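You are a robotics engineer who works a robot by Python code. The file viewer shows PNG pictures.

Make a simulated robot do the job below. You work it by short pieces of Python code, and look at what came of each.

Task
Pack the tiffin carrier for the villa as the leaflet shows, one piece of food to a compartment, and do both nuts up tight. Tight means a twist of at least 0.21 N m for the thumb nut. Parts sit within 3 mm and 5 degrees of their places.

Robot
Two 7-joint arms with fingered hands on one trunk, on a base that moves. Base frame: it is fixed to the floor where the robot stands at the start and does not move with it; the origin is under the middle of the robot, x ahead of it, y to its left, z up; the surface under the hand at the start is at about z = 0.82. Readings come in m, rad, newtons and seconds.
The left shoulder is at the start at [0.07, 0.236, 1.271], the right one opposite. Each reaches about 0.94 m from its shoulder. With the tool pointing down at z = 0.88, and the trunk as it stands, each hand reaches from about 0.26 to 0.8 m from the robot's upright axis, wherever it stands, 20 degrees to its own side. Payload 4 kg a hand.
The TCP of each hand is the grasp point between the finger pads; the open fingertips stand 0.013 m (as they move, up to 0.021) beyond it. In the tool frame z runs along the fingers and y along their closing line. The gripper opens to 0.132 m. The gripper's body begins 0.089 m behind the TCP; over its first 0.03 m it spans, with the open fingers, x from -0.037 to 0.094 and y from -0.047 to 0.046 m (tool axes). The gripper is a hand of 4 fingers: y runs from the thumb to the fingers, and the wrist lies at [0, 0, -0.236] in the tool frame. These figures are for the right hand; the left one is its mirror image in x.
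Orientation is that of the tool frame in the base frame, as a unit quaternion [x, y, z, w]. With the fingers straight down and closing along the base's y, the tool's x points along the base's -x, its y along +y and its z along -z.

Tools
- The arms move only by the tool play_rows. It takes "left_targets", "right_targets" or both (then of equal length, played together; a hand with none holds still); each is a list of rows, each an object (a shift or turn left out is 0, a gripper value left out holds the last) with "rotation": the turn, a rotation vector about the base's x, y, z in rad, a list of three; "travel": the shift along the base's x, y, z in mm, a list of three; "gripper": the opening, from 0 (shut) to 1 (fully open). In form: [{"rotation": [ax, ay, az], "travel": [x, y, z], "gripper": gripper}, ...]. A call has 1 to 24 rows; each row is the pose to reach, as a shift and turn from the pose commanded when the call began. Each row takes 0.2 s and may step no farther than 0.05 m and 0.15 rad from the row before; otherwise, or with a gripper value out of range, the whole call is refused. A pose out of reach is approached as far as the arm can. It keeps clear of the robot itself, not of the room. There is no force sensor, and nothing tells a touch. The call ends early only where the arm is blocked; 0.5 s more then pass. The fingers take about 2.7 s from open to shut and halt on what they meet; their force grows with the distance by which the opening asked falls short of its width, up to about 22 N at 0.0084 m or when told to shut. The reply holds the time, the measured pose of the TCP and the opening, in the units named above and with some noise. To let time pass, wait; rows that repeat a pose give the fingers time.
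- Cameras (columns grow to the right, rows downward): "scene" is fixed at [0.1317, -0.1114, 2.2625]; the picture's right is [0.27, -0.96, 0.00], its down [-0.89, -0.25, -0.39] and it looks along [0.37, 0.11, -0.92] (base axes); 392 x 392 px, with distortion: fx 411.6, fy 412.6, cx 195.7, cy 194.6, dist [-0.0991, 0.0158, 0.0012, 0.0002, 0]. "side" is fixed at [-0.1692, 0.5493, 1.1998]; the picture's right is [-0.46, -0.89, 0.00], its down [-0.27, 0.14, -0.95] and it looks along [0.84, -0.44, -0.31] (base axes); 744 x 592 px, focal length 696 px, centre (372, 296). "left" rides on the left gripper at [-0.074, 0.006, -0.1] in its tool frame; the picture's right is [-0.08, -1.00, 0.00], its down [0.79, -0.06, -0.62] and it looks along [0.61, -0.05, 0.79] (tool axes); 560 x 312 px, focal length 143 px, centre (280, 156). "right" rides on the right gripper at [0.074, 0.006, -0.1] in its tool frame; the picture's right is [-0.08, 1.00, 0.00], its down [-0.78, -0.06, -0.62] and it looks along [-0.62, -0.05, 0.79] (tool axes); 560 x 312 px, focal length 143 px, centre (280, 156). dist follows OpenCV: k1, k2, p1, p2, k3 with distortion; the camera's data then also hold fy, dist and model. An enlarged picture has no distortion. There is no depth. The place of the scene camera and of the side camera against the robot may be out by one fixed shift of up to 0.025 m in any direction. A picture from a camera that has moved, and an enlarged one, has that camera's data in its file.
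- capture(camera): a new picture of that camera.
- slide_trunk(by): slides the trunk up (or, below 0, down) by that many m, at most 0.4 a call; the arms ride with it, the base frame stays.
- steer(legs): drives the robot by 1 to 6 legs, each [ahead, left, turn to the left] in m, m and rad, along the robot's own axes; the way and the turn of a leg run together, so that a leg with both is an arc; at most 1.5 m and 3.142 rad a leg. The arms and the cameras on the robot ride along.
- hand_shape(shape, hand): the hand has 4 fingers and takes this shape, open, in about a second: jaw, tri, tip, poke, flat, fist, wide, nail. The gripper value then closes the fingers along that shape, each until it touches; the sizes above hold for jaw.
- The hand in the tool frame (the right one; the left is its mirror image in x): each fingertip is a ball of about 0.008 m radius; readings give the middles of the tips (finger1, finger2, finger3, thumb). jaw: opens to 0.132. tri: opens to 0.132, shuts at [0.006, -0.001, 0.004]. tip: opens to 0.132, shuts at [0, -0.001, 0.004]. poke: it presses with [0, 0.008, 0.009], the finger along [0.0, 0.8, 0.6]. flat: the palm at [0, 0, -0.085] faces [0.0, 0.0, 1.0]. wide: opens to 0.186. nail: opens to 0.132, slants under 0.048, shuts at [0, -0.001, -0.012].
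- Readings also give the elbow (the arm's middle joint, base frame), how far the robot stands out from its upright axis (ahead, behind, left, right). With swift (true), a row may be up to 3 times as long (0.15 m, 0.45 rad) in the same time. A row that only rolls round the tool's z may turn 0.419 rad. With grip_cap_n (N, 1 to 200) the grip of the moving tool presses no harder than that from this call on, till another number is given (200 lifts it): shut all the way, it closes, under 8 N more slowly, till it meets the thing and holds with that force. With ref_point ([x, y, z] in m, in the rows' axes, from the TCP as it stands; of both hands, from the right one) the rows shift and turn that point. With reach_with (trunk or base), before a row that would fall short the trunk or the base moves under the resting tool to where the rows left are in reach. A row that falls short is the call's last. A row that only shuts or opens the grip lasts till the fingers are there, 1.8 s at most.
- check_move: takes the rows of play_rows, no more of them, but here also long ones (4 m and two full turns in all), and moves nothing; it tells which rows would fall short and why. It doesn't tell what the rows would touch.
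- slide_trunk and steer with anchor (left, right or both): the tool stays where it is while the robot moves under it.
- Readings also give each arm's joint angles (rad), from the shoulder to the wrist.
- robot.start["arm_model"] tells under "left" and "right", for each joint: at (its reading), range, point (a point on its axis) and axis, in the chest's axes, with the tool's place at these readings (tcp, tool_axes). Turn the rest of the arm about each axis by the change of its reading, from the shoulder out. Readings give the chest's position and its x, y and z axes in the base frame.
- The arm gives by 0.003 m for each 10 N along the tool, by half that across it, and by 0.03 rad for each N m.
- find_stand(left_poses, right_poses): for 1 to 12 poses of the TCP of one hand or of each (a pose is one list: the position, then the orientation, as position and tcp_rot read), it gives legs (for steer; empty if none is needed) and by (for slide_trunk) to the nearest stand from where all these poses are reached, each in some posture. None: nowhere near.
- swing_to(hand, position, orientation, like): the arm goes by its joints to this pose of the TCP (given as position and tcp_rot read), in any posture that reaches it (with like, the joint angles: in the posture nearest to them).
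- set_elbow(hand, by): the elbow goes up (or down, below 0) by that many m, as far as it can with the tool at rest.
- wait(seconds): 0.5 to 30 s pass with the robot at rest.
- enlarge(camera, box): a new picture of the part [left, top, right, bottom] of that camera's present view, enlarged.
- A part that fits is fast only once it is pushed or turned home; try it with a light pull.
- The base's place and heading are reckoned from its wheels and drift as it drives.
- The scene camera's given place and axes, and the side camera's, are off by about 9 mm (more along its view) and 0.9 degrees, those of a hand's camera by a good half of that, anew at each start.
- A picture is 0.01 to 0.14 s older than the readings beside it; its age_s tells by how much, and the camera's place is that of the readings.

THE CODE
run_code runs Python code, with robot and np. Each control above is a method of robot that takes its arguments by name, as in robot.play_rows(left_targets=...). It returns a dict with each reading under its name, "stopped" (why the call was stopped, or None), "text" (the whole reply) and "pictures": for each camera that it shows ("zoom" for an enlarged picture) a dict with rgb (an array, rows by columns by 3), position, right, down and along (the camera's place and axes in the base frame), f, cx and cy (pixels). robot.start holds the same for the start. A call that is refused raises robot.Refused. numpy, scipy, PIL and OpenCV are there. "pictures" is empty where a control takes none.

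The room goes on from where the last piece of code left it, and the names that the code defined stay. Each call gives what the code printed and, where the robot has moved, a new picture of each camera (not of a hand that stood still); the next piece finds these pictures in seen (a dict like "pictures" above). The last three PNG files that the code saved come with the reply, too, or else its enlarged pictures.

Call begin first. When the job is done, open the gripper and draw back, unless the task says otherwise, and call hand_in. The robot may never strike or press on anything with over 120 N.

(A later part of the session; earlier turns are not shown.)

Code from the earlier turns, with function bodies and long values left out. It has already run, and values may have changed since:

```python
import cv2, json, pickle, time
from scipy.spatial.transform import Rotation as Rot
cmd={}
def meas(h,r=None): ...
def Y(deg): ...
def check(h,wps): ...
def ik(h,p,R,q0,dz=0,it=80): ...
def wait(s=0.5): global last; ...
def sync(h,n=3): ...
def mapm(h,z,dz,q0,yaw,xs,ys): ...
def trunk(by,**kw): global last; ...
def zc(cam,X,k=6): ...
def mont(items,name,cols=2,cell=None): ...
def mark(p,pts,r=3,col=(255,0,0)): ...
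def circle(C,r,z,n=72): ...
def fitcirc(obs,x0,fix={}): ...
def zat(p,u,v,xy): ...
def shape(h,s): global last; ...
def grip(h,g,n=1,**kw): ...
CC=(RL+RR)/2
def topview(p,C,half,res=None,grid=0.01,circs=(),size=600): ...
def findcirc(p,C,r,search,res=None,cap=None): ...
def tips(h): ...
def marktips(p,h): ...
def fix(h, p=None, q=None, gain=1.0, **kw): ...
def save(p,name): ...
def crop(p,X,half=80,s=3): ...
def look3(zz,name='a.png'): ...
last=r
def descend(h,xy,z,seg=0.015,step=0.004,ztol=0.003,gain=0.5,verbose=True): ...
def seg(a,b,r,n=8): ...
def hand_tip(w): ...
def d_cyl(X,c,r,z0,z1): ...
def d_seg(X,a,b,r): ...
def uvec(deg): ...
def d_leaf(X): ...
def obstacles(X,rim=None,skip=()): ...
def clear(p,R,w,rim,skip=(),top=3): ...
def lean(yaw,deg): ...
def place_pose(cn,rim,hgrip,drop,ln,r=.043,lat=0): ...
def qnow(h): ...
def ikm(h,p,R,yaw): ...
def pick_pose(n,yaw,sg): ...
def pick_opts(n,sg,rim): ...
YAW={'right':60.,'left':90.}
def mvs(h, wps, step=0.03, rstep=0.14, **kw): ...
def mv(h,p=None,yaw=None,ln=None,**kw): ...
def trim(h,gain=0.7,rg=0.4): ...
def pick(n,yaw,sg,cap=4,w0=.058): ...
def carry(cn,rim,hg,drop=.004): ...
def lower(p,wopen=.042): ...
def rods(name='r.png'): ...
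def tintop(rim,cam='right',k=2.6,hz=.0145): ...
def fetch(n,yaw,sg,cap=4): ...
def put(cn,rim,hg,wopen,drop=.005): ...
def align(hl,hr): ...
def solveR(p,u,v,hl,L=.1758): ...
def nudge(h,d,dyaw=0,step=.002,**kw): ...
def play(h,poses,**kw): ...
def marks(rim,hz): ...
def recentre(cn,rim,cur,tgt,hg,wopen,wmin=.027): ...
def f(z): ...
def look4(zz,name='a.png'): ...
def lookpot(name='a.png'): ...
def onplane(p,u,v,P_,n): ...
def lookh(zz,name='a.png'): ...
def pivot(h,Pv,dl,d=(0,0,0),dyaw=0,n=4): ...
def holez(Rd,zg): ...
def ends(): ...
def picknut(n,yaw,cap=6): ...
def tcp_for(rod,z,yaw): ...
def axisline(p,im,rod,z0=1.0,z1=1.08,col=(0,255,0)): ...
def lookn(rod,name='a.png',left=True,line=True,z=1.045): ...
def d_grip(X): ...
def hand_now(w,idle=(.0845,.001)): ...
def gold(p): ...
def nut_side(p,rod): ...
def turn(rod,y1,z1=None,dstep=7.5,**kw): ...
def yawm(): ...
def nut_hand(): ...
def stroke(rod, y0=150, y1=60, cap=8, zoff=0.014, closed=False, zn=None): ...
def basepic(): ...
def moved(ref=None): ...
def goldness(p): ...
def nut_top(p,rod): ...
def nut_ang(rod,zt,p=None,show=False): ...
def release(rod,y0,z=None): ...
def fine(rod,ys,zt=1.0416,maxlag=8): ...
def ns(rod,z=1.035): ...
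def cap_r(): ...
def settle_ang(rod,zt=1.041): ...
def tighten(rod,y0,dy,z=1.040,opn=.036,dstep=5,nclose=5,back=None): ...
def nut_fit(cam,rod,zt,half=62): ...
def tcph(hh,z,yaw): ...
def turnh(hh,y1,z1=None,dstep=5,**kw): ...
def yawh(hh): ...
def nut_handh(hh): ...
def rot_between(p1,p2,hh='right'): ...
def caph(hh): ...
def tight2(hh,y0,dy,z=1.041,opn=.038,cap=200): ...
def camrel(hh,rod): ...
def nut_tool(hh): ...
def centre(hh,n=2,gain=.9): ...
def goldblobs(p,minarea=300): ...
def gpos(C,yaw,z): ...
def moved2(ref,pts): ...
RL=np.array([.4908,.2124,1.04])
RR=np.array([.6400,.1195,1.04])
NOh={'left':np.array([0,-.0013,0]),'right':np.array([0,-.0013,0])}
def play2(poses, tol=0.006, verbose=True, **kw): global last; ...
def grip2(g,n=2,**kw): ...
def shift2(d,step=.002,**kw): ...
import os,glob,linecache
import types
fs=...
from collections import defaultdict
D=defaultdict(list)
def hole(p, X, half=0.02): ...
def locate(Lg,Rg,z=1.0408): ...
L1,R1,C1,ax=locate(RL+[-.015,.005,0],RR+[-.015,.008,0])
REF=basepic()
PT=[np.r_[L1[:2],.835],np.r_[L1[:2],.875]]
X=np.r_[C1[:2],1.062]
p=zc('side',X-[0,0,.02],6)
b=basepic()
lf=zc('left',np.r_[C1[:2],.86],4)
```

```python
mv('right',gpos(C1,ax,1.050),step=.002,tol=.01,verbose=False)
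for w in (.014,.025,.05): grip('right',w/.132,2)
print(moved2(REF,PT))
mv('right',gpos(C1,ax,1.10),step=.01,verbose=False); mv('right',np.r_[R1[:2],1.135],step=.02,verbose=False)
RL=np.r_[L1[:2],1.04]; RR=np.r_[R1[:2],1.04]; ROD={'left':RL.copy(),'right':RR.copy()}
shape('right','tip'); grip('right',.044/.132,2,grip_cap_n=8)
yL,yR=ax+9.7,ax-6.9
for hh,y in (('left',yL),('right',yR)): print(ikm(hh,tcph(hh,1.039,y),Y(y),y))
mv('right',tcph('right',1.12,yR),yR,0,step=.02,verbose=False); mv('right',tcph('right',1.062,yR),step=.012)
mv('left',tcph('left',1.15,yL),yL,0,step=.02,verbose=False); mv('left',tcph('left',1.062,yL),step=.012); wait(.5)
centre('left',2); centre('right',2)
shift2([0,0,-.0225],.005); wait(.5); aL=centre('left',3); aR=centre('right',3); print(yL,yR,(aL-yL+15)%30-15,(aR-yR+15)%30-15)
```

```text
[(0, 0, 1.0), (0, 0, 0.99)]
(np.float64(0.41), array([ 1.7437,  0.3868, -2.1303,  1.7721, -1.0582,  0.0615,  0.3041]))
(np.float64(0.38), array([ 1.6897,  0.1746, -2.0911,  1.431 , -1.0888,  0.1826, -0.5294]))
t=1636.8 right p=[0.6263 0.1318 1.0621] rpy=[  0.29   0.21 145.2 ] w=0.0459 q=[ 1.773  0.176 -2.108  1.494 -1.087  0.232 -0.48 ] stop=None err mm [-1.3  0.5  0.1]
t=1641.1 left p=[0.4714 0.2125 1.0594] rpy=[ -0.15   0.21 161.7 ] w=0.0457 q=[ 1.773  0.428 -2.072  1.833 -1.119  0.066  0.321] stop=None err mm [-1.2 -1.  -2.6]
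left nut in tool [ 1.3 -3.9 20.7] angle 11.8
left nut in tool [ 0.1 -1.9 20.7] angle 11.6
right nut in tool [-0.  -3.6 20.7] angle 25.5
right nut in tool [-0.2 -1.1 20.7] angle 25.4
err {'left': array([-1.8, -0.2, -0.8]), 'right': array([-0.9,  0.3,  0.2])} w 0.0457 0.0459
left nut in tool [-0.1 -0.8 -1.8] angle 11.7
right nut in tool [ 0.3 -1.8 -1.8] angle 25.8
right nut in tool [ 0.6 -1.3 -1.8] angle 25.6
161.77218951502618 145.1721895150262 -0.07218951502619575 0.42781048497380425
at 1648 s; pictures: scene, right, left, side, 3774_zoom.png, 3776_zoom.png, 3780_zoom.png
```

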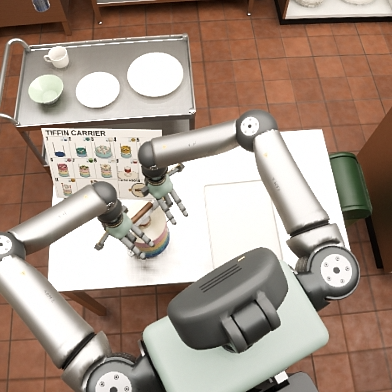

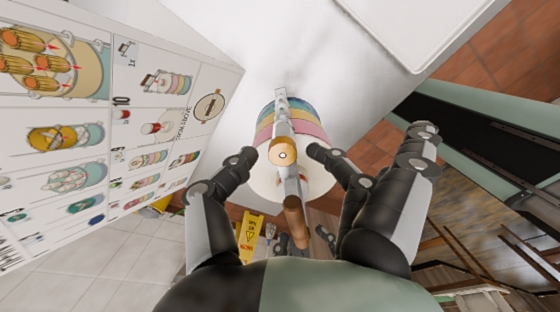

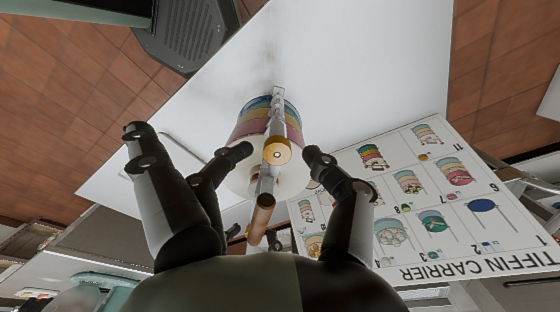

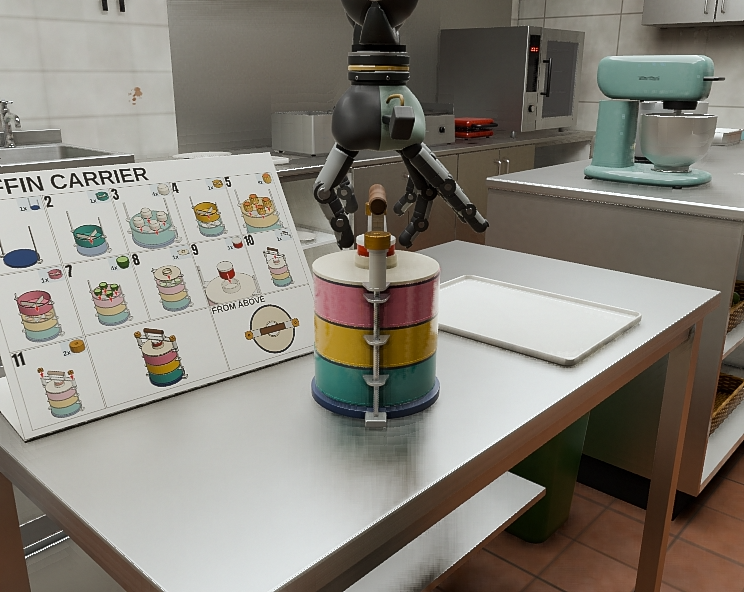

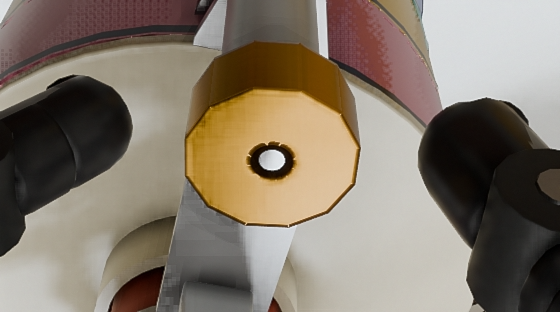

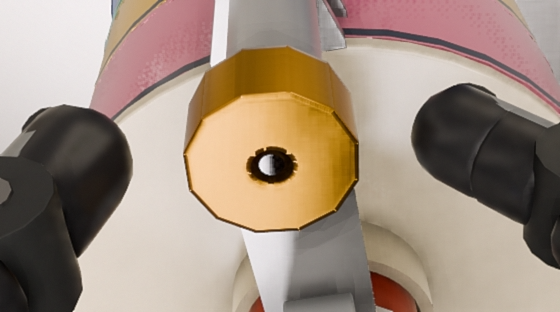

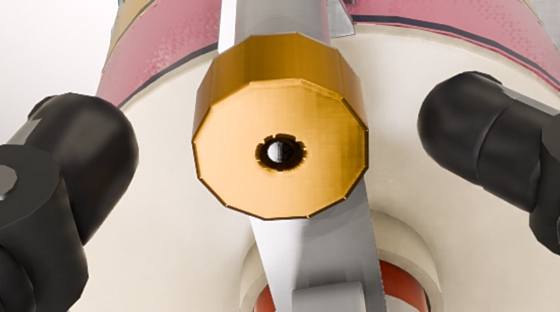

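```python
grip2(.03/.132,1,verbose=False); grip2(.1,3,grip_cap_n=8); wait(.5); print(last['left_fingertips'][1::2],last['right_fingertips'][1::2],moved2(REF,PT))
H0={hh:(cmd[hh][0].copy(),cmd[hh][1],YAW[hh],ROD[hh].copy()) for hh in cmd}; Cs=C1.copy(); axs=ax
def arc(t):
    # carrier centre and turn at path fraction t (heading follows the axis)
    dth=np.radians(111.17-axs); s=np.linspace(0,1,201); th=np.radians(axs-180)+dth*s
    P=np.c_[np.cumsum(np.cos(th)),np.cumsum(np.sin(th))]; P=P-P[0]; z=P[:,0]+1j*P[:,1]; tgt=(CC-Cs)[0]+1j*(CC-Cs)[1]; z=z*tgt/z[-1]
    w=np.interp(t,s,z.real)+1j*np.interp(t,s,z.imag); return Cs+np.array([w.real,w.imag,0]),np.degrees(dth)*t
def hands_at(t,dz=0):
    C,d=arc(t); Rz=Rot.from_euler('z',d,degrees=True)
    return tuple((C+Rz.apply(H0[hh][0]-Cs)+[0,0,dz],Rz*H0[hh][1],None) for hh in ('left','right'))
TT=[0.]
def rodtilt():
    C,d=arc(TT[0]); Lp=C+np.r_[.0879*uvec(axs+d)[:2],0]; p=zc('side',np.r_[Lp[:2],.93],2.2)
    return axisline(p,np.asarray(p['rgb']).astype('uint8').copy(),Lp,.82,1.05)[:,150:600]
def slide(t1,n,dz=0.0005):
    global RL,RR
    play2([hands_at(TT[0]+(t1-TT[0])*i/n,dz) for i in range(1,n+1)]); TT[0]=t1; wait(.5)
    C,d=arc(t1); Rz=Rot.from_euler('z',d,degrees=True)
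    RL=C+Rz.apply(np.r_[L1[:2],1.04]-Cs); RR=C+Rz.apply(np.r_[R1[:2],1.04]-Cs)
    for hh in cmd: YAW[hh]=H0[hh][2]+d; ROD[hh]=C+Rz.apply(H0[hh][3]-Cs)
    o=[nut_tool(hh) for hh in ('left','right')]
    print(t1,[(np.round(X[:2]*1000,1).tolist(),round((a-YAW[hh]+15)%30-15,1)) for (X,a),hh in zip(o,('left','right'))],last['left_grip_width'],last['right_grip_width'])
    return max(abs(X[0]) for X,a in o)
ims=[rodtilt()]
slide(.1,6); ims.append(rodtilt()); wait(.5); mont(ims,'u4.png',4)
```

```text
err {'left': array([-1.2, -0. , -1.9]), 'right': array([ 0.1,  0.9, -0.6])} w 0.025 0.0226
[[0.0001, 0.02, 0.0056], [0.0003, -0.0202, 0.003]] [[-0.0003, 0.0189, 0.0051], [0.0001, -0.0197, 0.0033]] [(0, 0, 1.0), (0, 0, 0.99)]
err {'left': array([-0.1,  2.2, -1. ]), 'right': array([-2.8,  2.9, -0.8])} w 0.0244 0.0226
0.1 [([-2.6, -2.3], np.float64(0.0)), ([4.9, 6.0], np.float64(-11.7))] 0.0234 0.0226
at 1655 s; pictures: scene, right, left, side, u4.png
```

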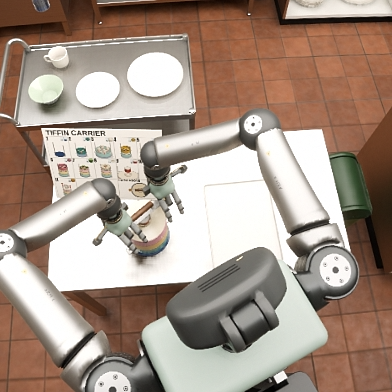

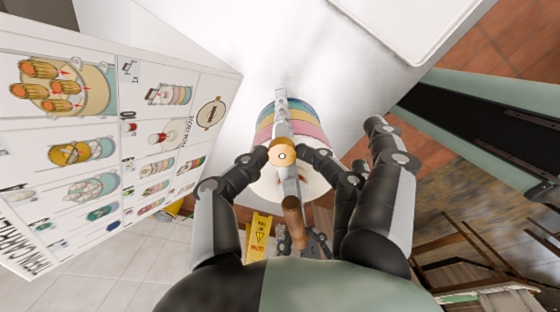

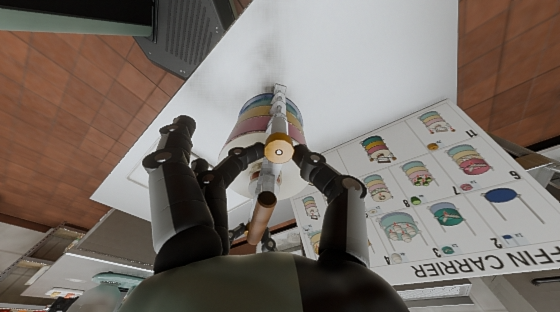

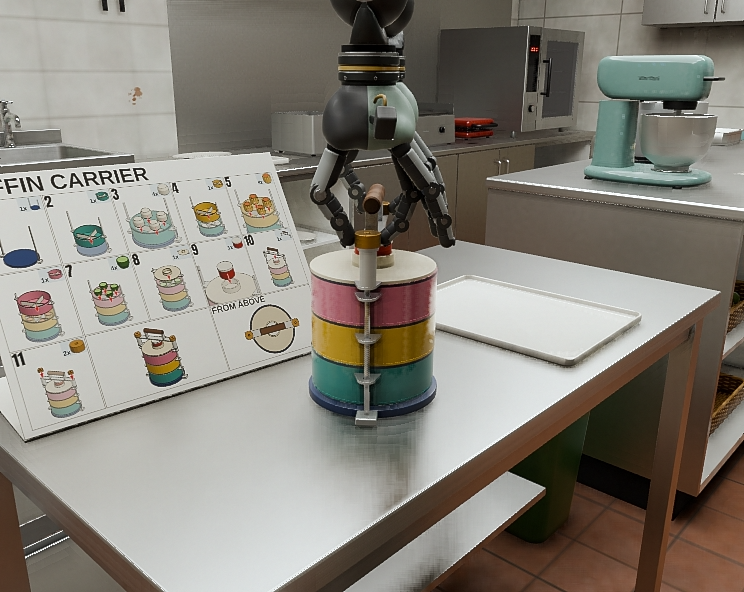

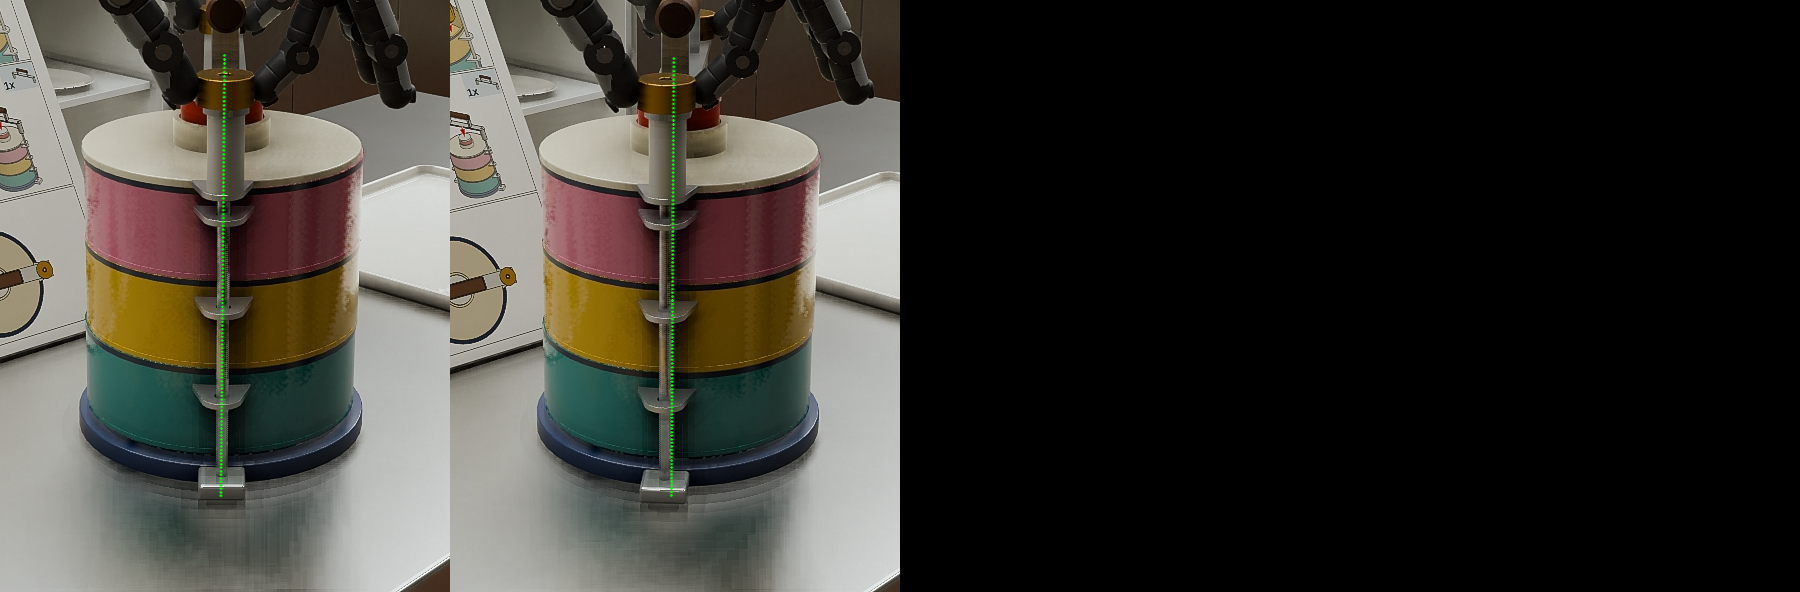

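```python
grip2(.044/.132,2,verbose=False); wait(.5)
def relocate():
    global RL,RR
    out=[]
    for hh,rod in (('left',RL),('right',RR)):
        X=np.r_[rod[:2],1.0408]; out.append(hole(zc(hh,X,4),X,.028))
    RL=np.r_[out[0][:2],1.04]; RR=np.r_[out[1][:2],1.04]; a=np.degrees(np.arctan2(*(RL-RR)[1::-1]))
    print('RL',RL,'RR',RR,'len',round(np.linalg.norm(RL-RR)*1000,1),'axis',round(a,1),'off',np.round(((RL+RR)/2-CC)[:2]*1000,1)); return a
a_=relocate()
ROD={'left':RL.copy(),'right':RR.copy()}
turnh('left',a_,1.040); turnh('right',a_,1.040); wait(.5); centre('left',3); centre('right',3)
NOh['left']=np.array([.020,-.0013,0]); turnh('left',a_); turnh('left',a_); wait(.5)
grip('left',.012/.132,2,grip_cap_n=200); grip('right',.027/.132,2); wait(.5); a_=relocate()
print(last['left_fingertips'][1::2],last['right_fingertips'][1::2])
A=[nut_handh('left'),nut_handh('right')]; wait(.5); mont(A,'u5.png',2)
```

```text
RL [0.4806 0.2222 1.04  ] RR [0.6275 0.1295 1.04  ] len 173.7 axis 147.8 off [-47.2  51.6]
left nut in tool [ 0.7 -2.9 -1.3] angle 7.4
left nut in tool [ 0.7 -1.6 -1.3] angle 7.5
left nut in tool [-0.2 -0.9 -1.3] angle 7.4
right nut in tool [ 3.6 -3.  -1.3] angle 20.9
right nut in tool [ 0.9 -1.5 -1.3] angle 20.8
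right nut in tool [-0.6 -1.4 -1.3] angle 20.7
RL [0.4815 0.2216 1.04  ] RR [0.6295 0.128  1.04  ] len 175.1 axis 147.7 off [-45.7  50.6]
[[0.0001, 0.0141, 0.006], [-0.0003, -0.0151, 0.0041]] [[-0.0007, 0.0206, 0.0051], [0.0002, -0.0229, 0.0039]]
at 1670 s; pictures: scene, right, left, side, u5.png
```

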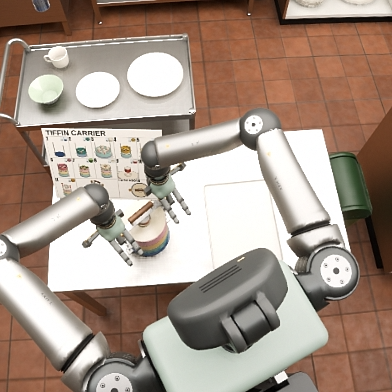

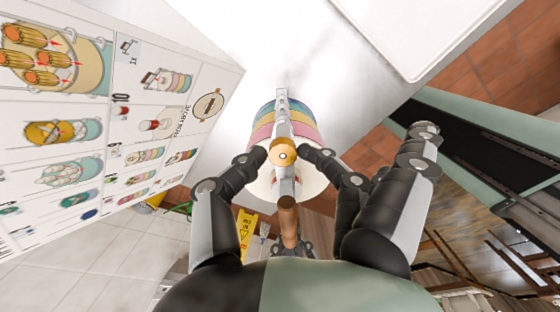

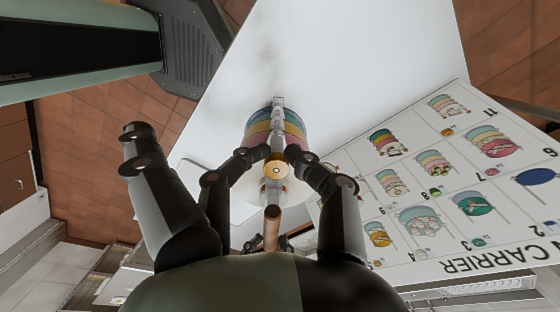

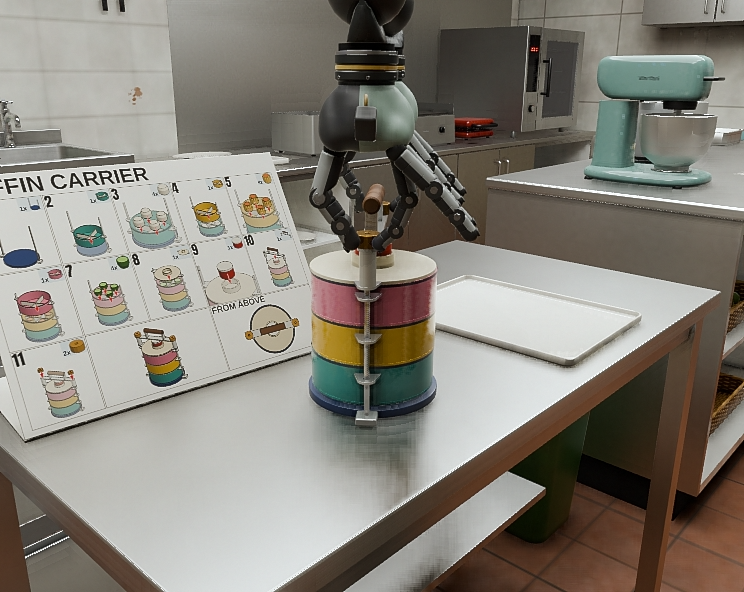

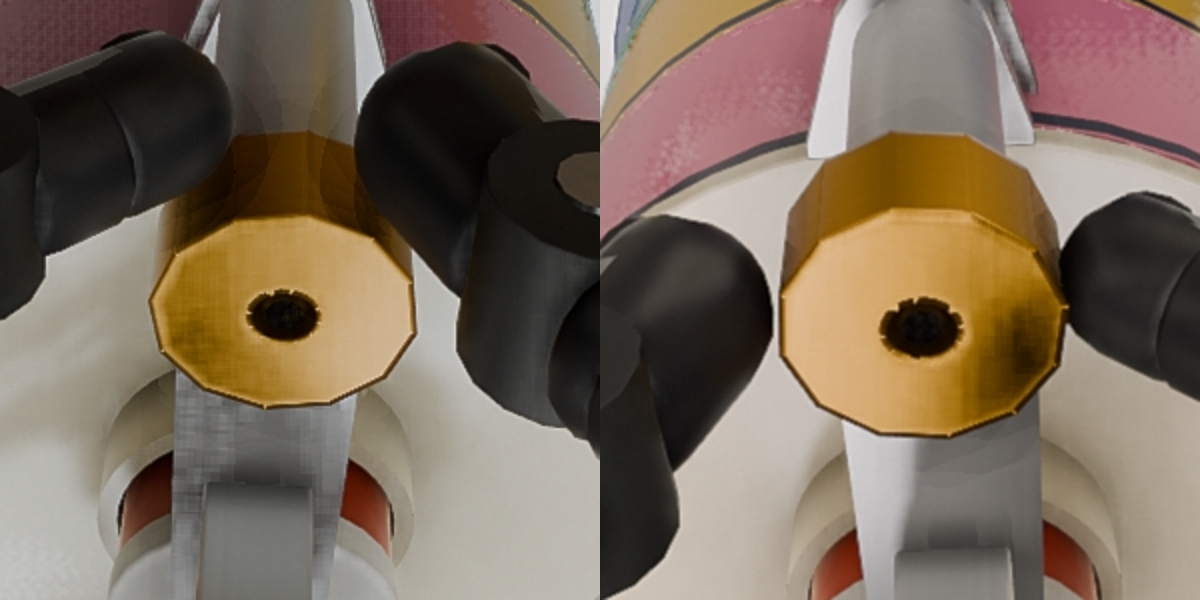

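```python
NOh['left']=np.array([.0125,-.0013,0]); turnh('left',YAW['left']); wait(.5)
a_=relocate(); L1=np.r_[RL[:2],1.0408]; R1=np.r_[RR[:2],1.0408]; Cs=(L1+R1)/2; axs=a_
H0={hh:(cmd[hh][0].copy(),cmd[hh][1],YAW[hh],ROD[hh].copy()) for hh in cmd}; TT[0]=0
def slide(t1,n,dz=0.0):
    global RL,RR
    play2([hands_at(TT[0]+(t1-TT[0])*i/n,dz) for i in range(1,n+1)],verbose=False,tol=.008); TT[0]=t1; wait(.5)
    C,d=arc(t1); Rz=Rot.from_euler('z',d,degrees=True)
    RL=C+Rz.apply(np.r_[L1[:2],1.04]-Cs); RR=C+Rz.apply(np.r_[R1[:2],1.04]-Cs)
    for hh in cmd: YAW[hh]=H0[hh][2]+d; ROD[hh]=C+Rz.apply(H0[hh][3]-Cs)
    relocate()
    o=[meas(hh)[1].inv().apply(rod-meas(hh)[0])[:2]*1000 for hh,rod in (('left',RL),('right',RR))]
    print('  t',t1,'nuts in tool',np.round(o[0],1),np.round(o[1],1)); return o
ims=[]
for t in (.08,.2):
    o=slide(t,7); ims.append(rodtilt())
    if abs(o[1][0])>6 or abs(o[0][1]+1.3)>4: break
wait(.5); mont(ims,'u6.png',4)
```

```text
RL [0.4815 0.2224 1.04  ] RR [0.6297 0.1279 1.04  ] len 175.8 axis 147.5 off [-45.7  51. ]
RL [0.4862 0.2232 1.04  ] RR [0.6305 0.126  1.04  ] len 174.0 axis 146.1 off [-42.9  50.4]
  t 0.08 nuts in tool [15.3  1.2] [-3.3 -3.2]
RL [0.5002 0.2276 1.04  ] RR [0.6345 0.1159 1.04  ] len 174.8 axis 140.2 off [-33.9  47.5]
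  t 0.2 nuts in tool [15.7 -2.1] [-2.6 -2.4]
at 1676 s; pictures: scene, right, left, side, u6.png
```

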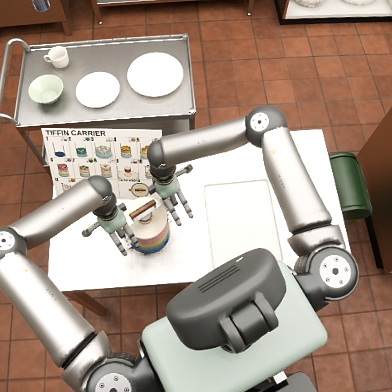

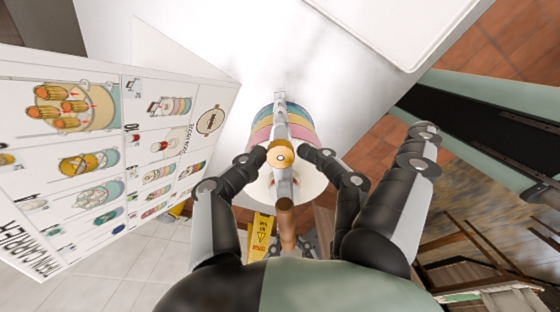

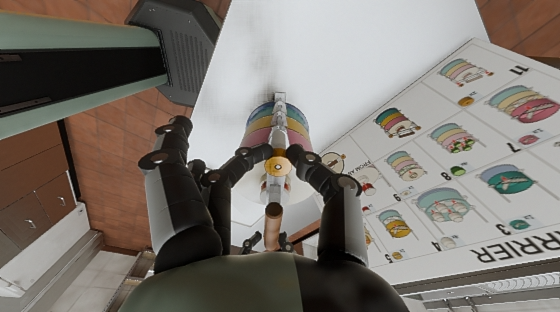

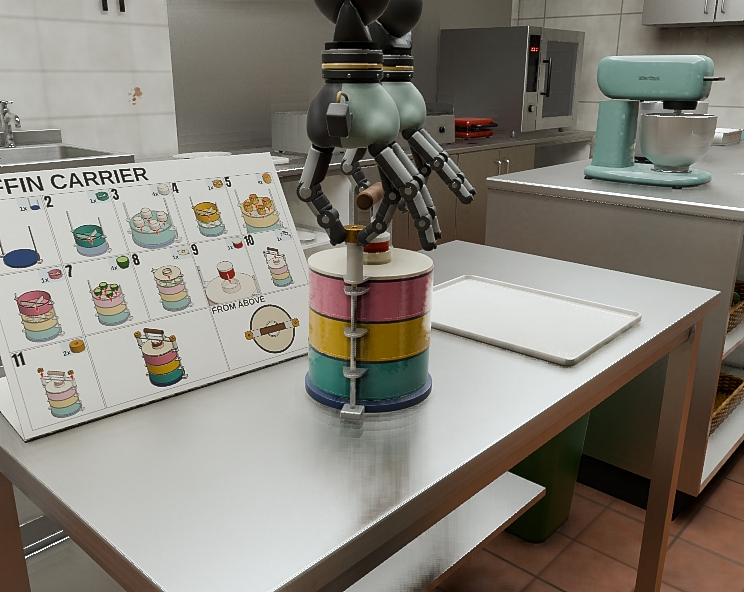

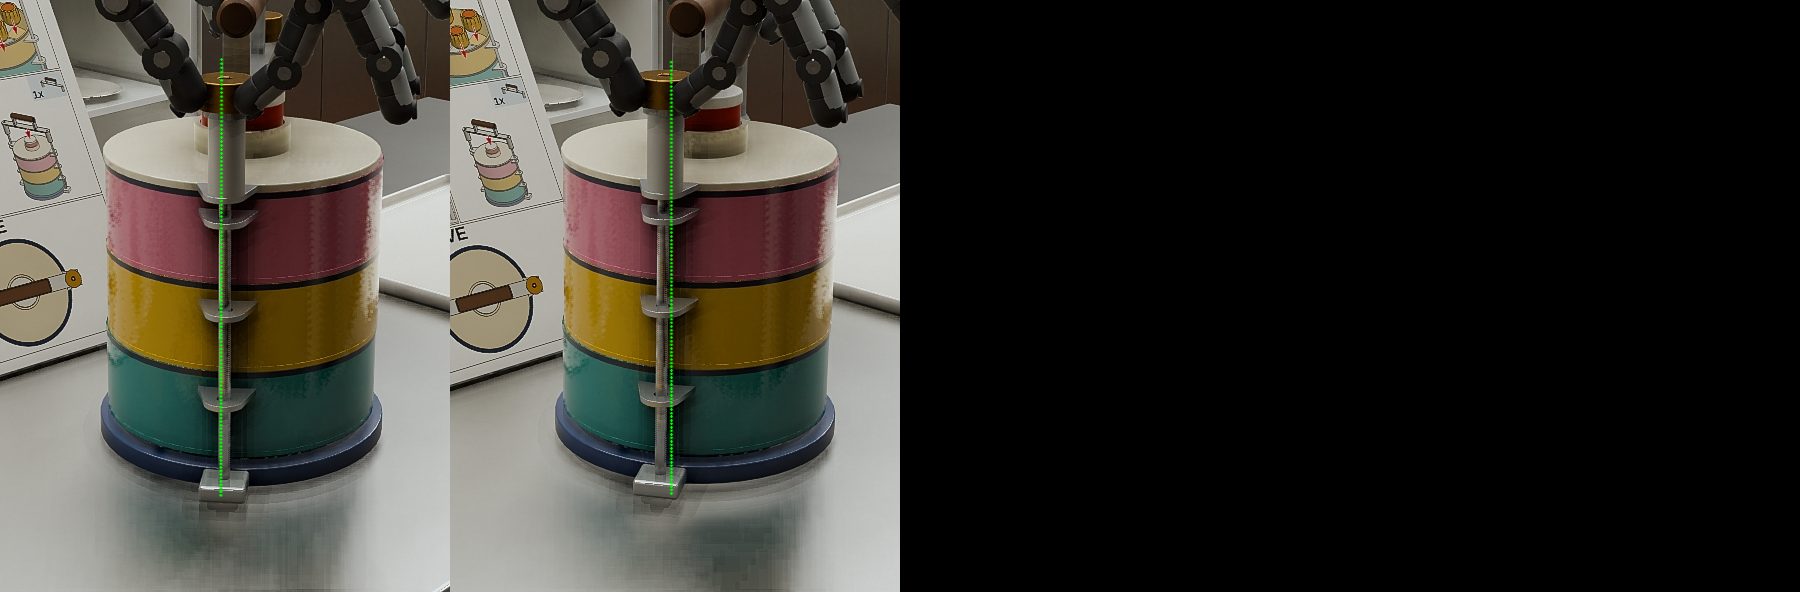

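```python
ims=[]
for t in (.35,.5,.65,.8,.92,1.0):
    o=slide(t,9); ims.append(rodtilt())
    if abs(o[1][0])>7 or abs(o[0][1]+1.3)>5 or o[0][0]<10: break
wait(.5); mont(ims[-4:],'u7.png',4)
```

```text
RL [0.5175 0.2246 1.04  ] RR [0.6354 0.1055 1.04  ] len 167.5 axis 134.7 off [-24.8  40.9]
  t 0.35 nuts in tool [20.4 -2.4] [-5.1 -0.7]
SHORT2 {'left': array([-2.5,  8.5,  5.4]), 'right': array([-1.5,  1.7,  1.2])} None
Traceback (most recent call last):
  File "code182", line 3, in <module>
    o=slide(t,9); ims.append(rodtilt())
  File "code181", line 6, in slide
    play2([hands_at(TT[0]+(t1-TT[0])*i/n,dz) for i in range(1,n+1)],verbose=False,tol=.008); TT[0]=t1; wait(.5)
    ~~~~~^^^^^^^^^^^^^^^^^^^^^^^^^^^^^^^^^^^^^^^^^^^^^^^^^^^^^^^^^^^^^^^^^^^^^^^^^^^^^^^^^^
  File "code172", line 9, in play2
    if r['stopped'] or max(np.linalg.norm(v) for v in e.values())>tol*1000: print('SHORT2',e,r['stopped']); raise Short(r['stopped'])
                                                                                                            ^^^^^^^^^^^^^^^^^^^^^^^^^
Short: None
at 1681 s; pictures: scene, right, left, side, 3871_zoom.png, 3873_zoom.png, 3875_zoom.png
```

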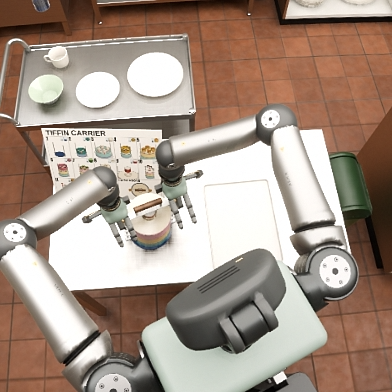

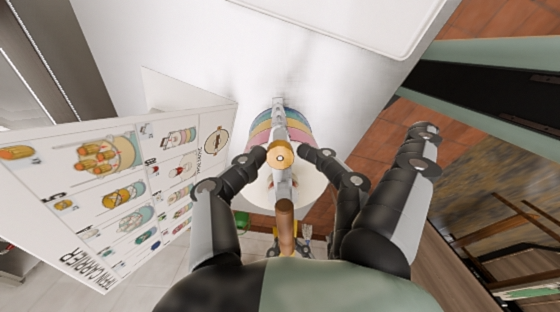

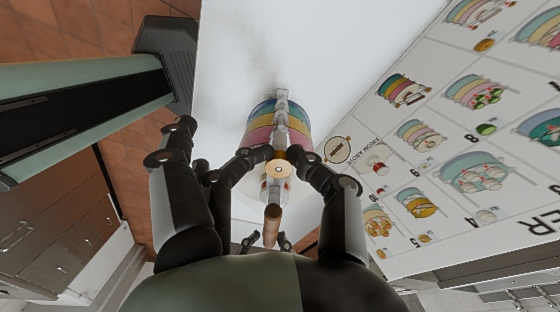

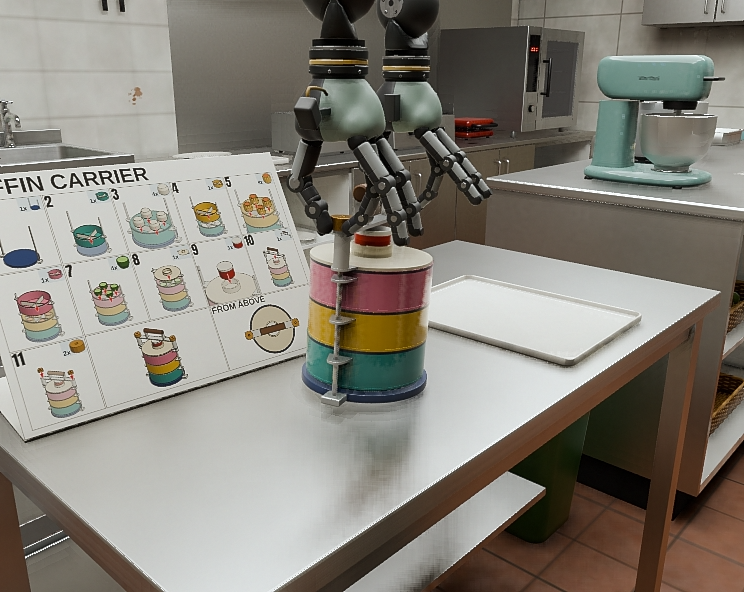

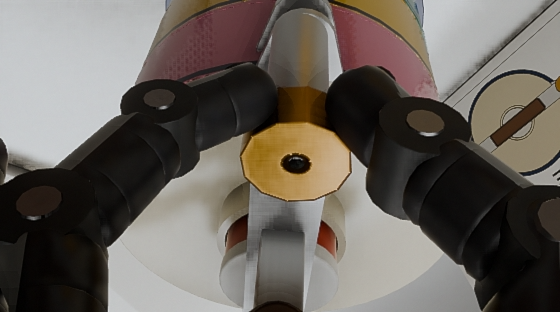

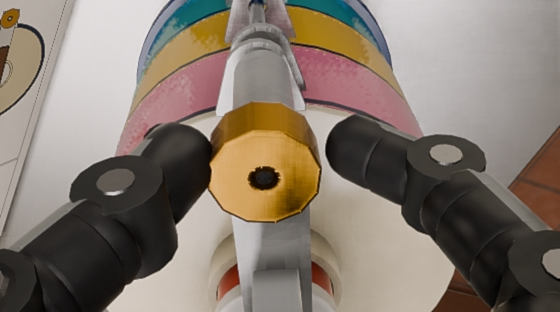

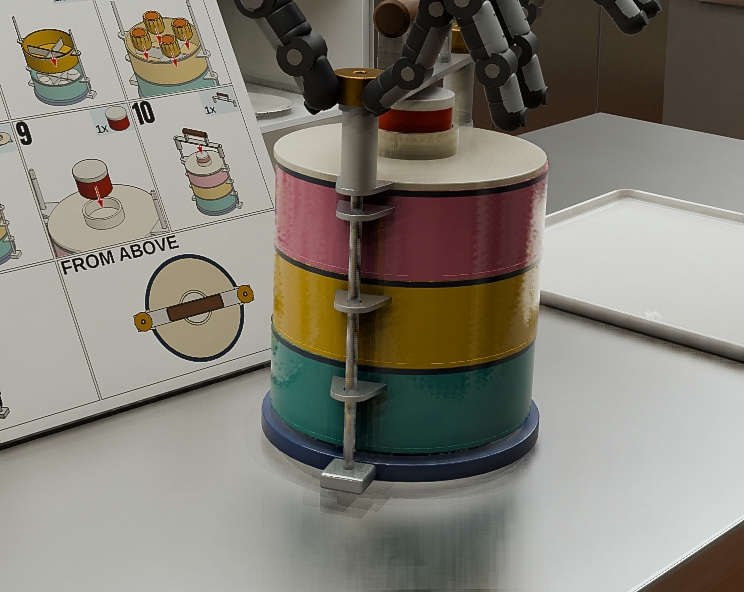

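```python
TT[0]=.5; ims=[rodtilt()]
for t in (.42,.34,.26,.2):
    play2([hands_at(TT[0]+(t-TT[0])*i/8) for i in range(1,9)],tol=.03); TT[0]=t; wait(.5); ims.append(rodtilt())
C,d=arc(TT[0]); Rz=Rot.from_euler('z',d,degrees=True)
RL=C+Rz.apply(np.r_[L1[:2],1.04]-Cs); RR=C+Rz.apply(np.r_[R1[:2],1.04]-Cs)
for hh in cmd: YAW[hh]=H0[hh][2]+d; ROD[hh]=C+Rz.apply(H0[hh][3]-Cs)
relocate(); wait(.5); mont(ims[-4:],'u8.png',4)
```

```text
err {'left': array([-2.8,  7.6,  2.4]), 'right': array([-1. ,  1.6, -0.4])} w 0.0148 0.0273
err {'left': array([-3.9,  5.6,  0.1]), 'right': array([-0.6,  1.4,  0. ])} w 0.0148 0.0286
err {'left': array([-2.9,  4. , -1.1]), 'right': array([-1.2, -0.6,  0.1])} w 0.0149 0.0291
err {'left': array([-2.6,  2.9, -3. ]), 'right': array([-0.3,  1.7,  1. ])} w 0.0122 0.0277
RL [0.502  0.2241 1.04  ] RR [0.6364 0.1147 1.04  ] len 173.3 axis 140.8 off [-32.   45.2]
at 1692 s; pictures: scene, right, left, side, u8.png
```

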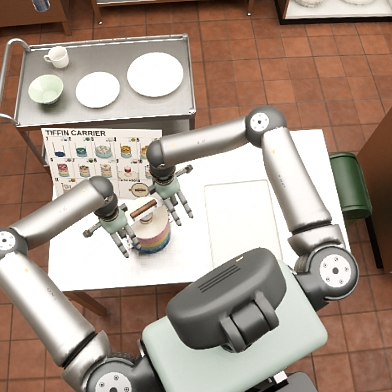

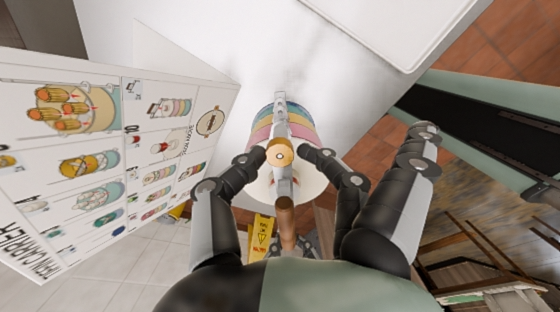

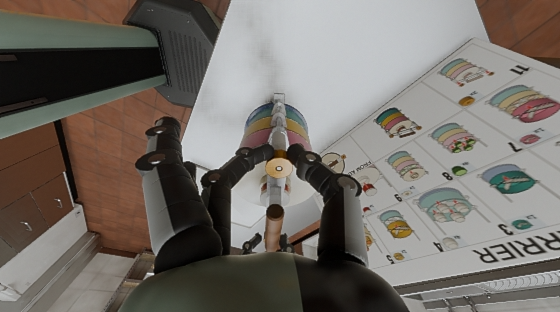

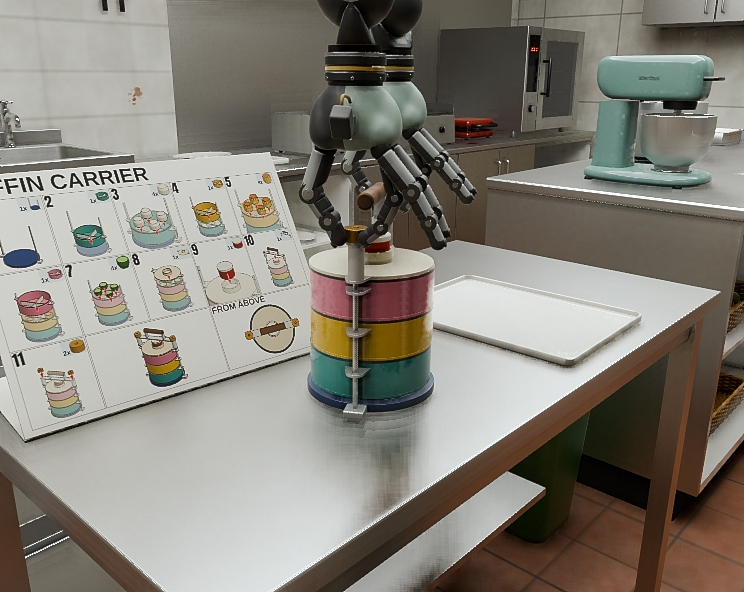

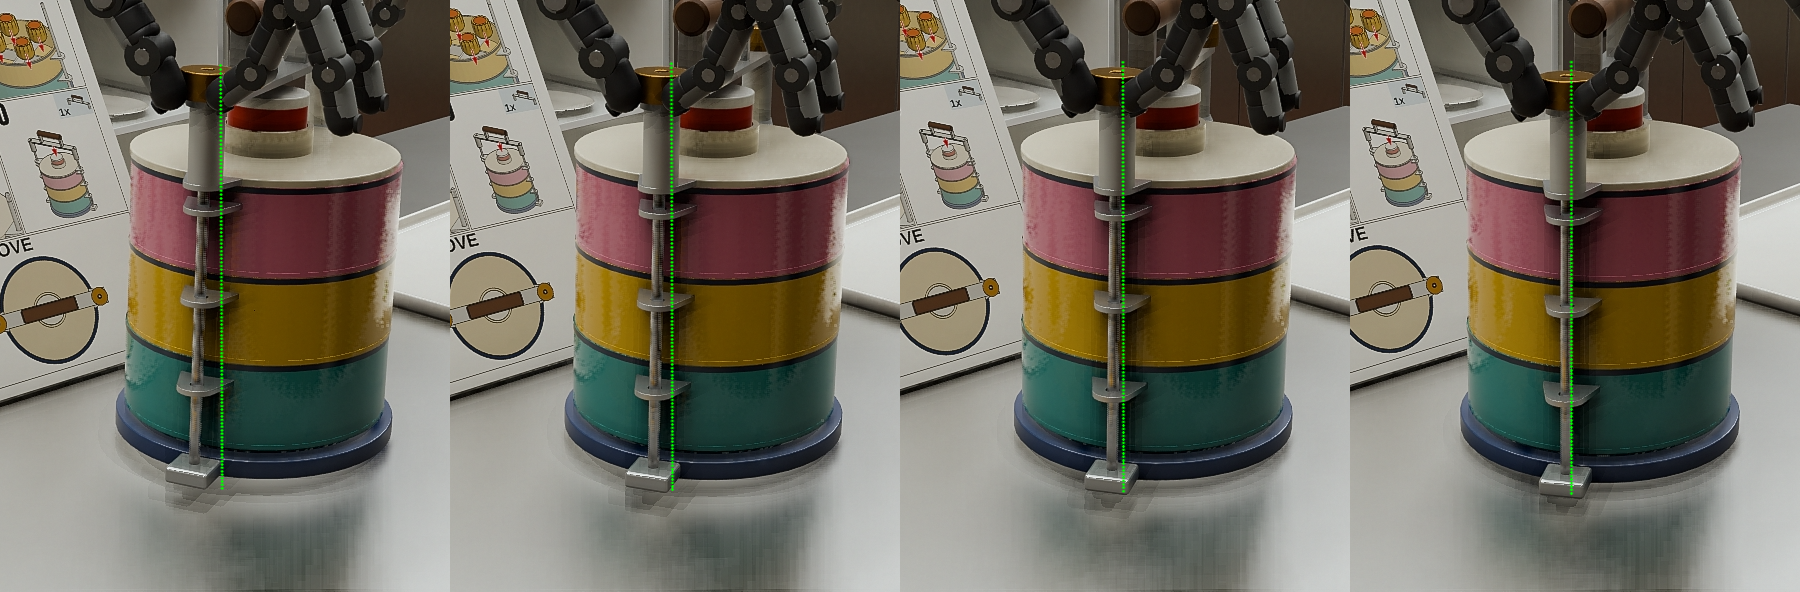

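```python
BP=np.r_[(RL+RR)[:2]/2,.84]; REF=basepic(); PT=[np.r_[RL[:2],.835],np.r_[RL[:2],.875]]
ub=np.r_[uvec(141)[:2],0]
for i in range(4):
    play2([((cmd['left'][0]+ub*.001*k,cmd['left'][1],None),(cmd['right'][0]+ub*.0006*k,cmd['right'][1],None)) for k in (1,2,3)],tol=.03); wait(.5); print(moved2(REF,PT))
grip2(.034/.132,2,tol=.03); grip2(.046/.132,2,tol=.03); print(moved2(REF,PT))
shift2([0,0,.03],.005,tol=.03); shift2([0,0,.07],.015,tol=.03); wait(.5); print(moved2(REF,PT))
mv('left',[.46,.36,1.18],120,0,step=.025); mv('right',[.67,-.03,1.14],120,0,step=.025); wait(.5)
L1,R1,C1,ax=locate(RL,RR)
```

```text
err {'left': array([-2.7,  1.9, -2.6]), 'right': array([-0.1,  0.4, -1. ])} w 0.0136 0.0271
[(2, 4, 0.97), (2, 5, 0.96)]
err {'left': array([-1.8,  1.6, -2.1]), 'right': array([-1.5,  1.6,  0.1])} w 0.0132 0.0273
[(1, 8, 0.93), (0, 10, 0.97)]
err {'left': array([-0.9,  0.2, -1.3]), 'right': array([ 0.4,  0.9, -0.8])} w 0.013 0.0284
[(1, 9, 0.93), (0, 10, 0.94)]
err {'left': array([-1. ,  0.6, -1.1]), 'right': array([-0.1, -1.2,  0.8])} w 0.0124 0.0272
[(1, 9, 0.93), (0, 10, 0.94)]
err {'left': array([-1.1,  0.2, -1. ]), 'right': array([-0.3,  0.3,  0.9])} w 0.0341 0.0356
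err {'left': array([-1. ,  0.2, -1. ]), 'right': array([-0. ,  0.3,  1. ])} w 0.0455 0.0456
[(1, 9, 0.93), (0, 11, 0.94)]
err {'left': array([-2.1, -1.2, -1.8]), 'right': array([-2.3, -0.1, -0.8])} w 0.0455 0.0457
err {'left': array([-1.9, -0.6,  0.4]), 'right': array([-0.9, -0.2,  1.5])} w 0.0455 0.0457
[(1, 9, 0.93), (0, 10, 0.94)]
t=1705.9 left p=[0.4586 0.3604 1.1782] rpy=[  0.28   0.43 120.  ] w=0.0455 q=[ 2.072  0.545 -2.231  1.597 -1.175  0.417 -0.785] stop=None err mm [-1.4  0.4 -1.8]
t=1707.9 right p=[ 0.6697 -0.0305  1.1393] rpy=[ -0.1   -0.06 120.16] w=0.0457 q=[ 1.969  0.688 -2.061  2.014 -1.234  0.175 -0.08 ] stop=None err mm [-0.3 -0.5 -0.7]
L [0.4965 0.2286 1.0408] R [0.6323 0.117  1.0408] len 175.8 axis 140.6 centre [0.5644 0.1728 1.0408] off [-36.8  48.6]
at 1708 s; pictures: scene, right, left, side, 3928_zoom.png, 3933_zoom.png, 3935_zoom.png
```

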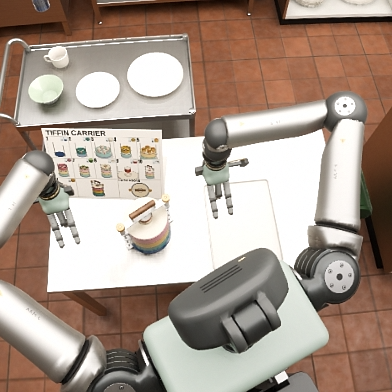

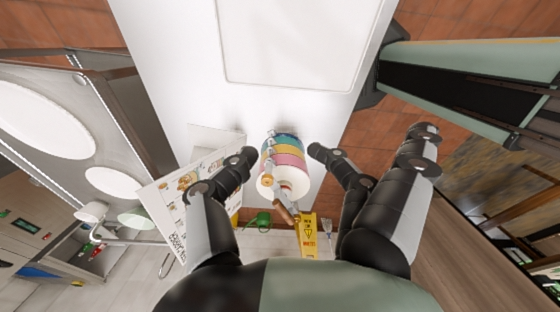

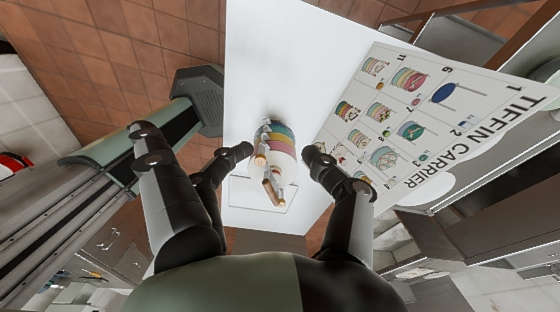

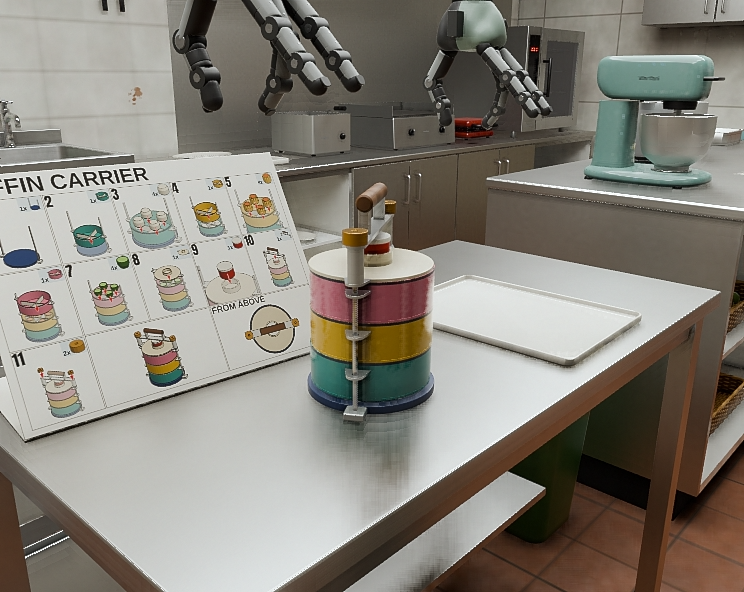

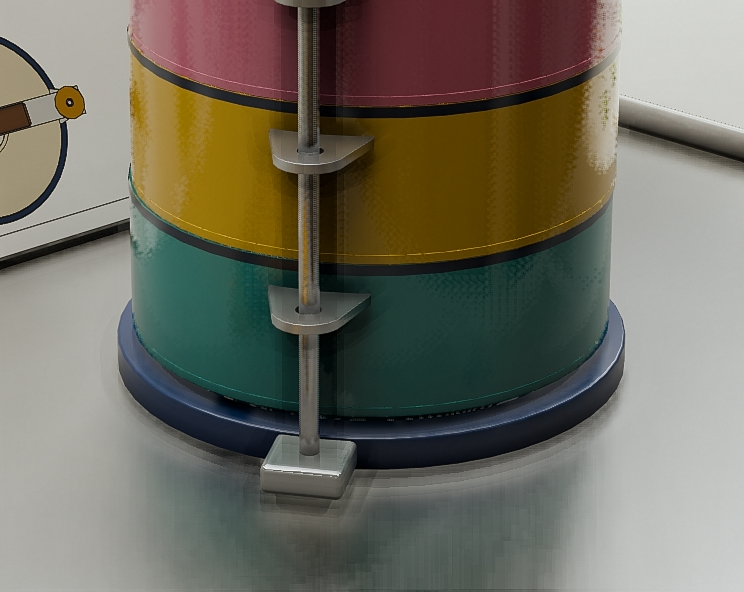

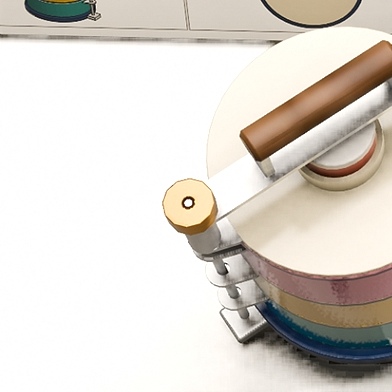

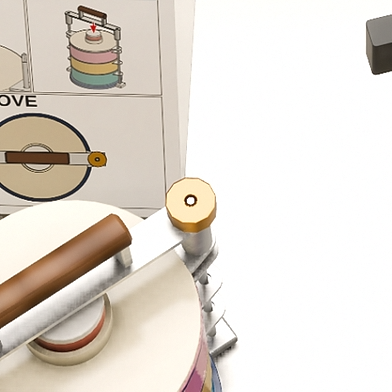

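```python
Cs=C1.copy(); axs=ax; LNP=48; ZP=.872; WP=.046
yt=WP/2+.008; RC=np.sqrt((.0745+.008)**2-yt**2)   # radial place of the tip centres when touching
def pushpose(t,gap=0,dz=0):
    C,d=arc(t); a=axs+d; R=lean(a,LNP)
    return np.r_[C[:2]+(RC+gap)*uvec(a)[:2],ZP+dz]-R.apply([0,-.0013,.004]),R,a
def hand_left(w):
    act,S_=hand_tip(w); m=np.array([-1,1,1,1]); return act*m,S_*m
for t in (0,.5,1):
    p,R,a=pushpose(t); C,_=arc(t); act,S_=hand_left(WP); X=p+R.apply(S_[:,:3]); Lp=C+np.r_[.088*uvec(a)[:2],0]
    print(t,p,round(a,1),'tins',round(1000*(d_cyl(X,C,.075,.82,.985)-S_[:,3]).min()),'rod+ears',round(1000*(d_cyl(X,Lp,.014,.82,1.042)-S_[:,3]).min()),'table',round(1000*(X[:,2]-S_[:,3]-.8205).min()),'leaf',round(1000*(d_leaf(X)-S_[:,3]).min()))
    q,e,m=ik('left',p,R,qnow('left'),it=80); print('  ik',round(e,4),round(m,2),np.round(q,2))
```

```text
0 [0.5022 0.2222 0.8747] 140.6 tins 39 rod+ears 15 table 36 leaf 223
  ik 0.0 0.71 [ 1.02  0.71 -1.86  1.32 -0.27  0.38 -0.8 ]
0.5 [0.5383 0.2145 0.8747] 125.9 tins 39 rod+ears 15 table 36 leaf 174
  ik 0.0 0.66 [ 1.09  0.49 -1.91  1.01 -0.45  0.65 -0.98]
1 [0.5714 0.1978 0.8747] 111.2 tins 39 rod+ears 15 table 36 leaf 128
  ik 0.0 0.43 [ 1.12  0.16 -2.13  0.56 -0.48  1.02 -1.08]
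at 1708 s; pictures: none, as the robot has not moved
```

```python
grip('left',WP/.132,1,grip_cap_n=200)
p1,R,a=pushpose(0,.08,.22); p2,_,_=pushpose(0,.06,.0); p3,_,_=pushpose(0,.005,0)
print(check('left',[(p1,R),(p2,R),(p3,R)]))
mv('left',p1,a,LNP,step=.025,rstep=.1); mv('left',p2,step=.02); trim('left',.5); mv('left',p3,step=.006); wait(.5)
A=[zc('side',p3+[0,0,.03],3),zc('left',p3,2)]; wait(.5); mont(A,'v1.png',2)
```

```text
every row is in reach
left fingertips at the last pose, as now bent (base frame): [[0.415, 0.162, 0.864], [0.48, 0.199, 0.87], [0.437, 0.142, 0.899], [0.519, 0.249, 0.872]]
t=1711.1 left p=[0.4395 0.2735 1.0931] rpy=[  0.05  48.14 140.85] w=0.0457 q=[ 1.595  1.143 -2.032  1.864 -0.485  0.426 -0.613] stop=None err mm [-0.9  0.6 -1.6]
t=1714.5 left p=[0.4554 0.2599 0.8741] rpy=[  0.25  48.07 140.94] w=0.0457 q=[ 1.129  0.794 -2.087  1.351 -0.101  0.476 -0.731] stop=None err mm [-0.4 -0.4 -0.6]
t=1716.8 left p=[0.4965 0.2255 0.8734] rpy=[  0.25  48.07 140.94] w=0.0457 q=[ 1.122  0.698 -2.072  1.346 -0.099  0.4   -0.679] stop=None err mm [-1.8  0.1 -1.3]
at 1718 s; pictures: scene, left, side, v1.png
```

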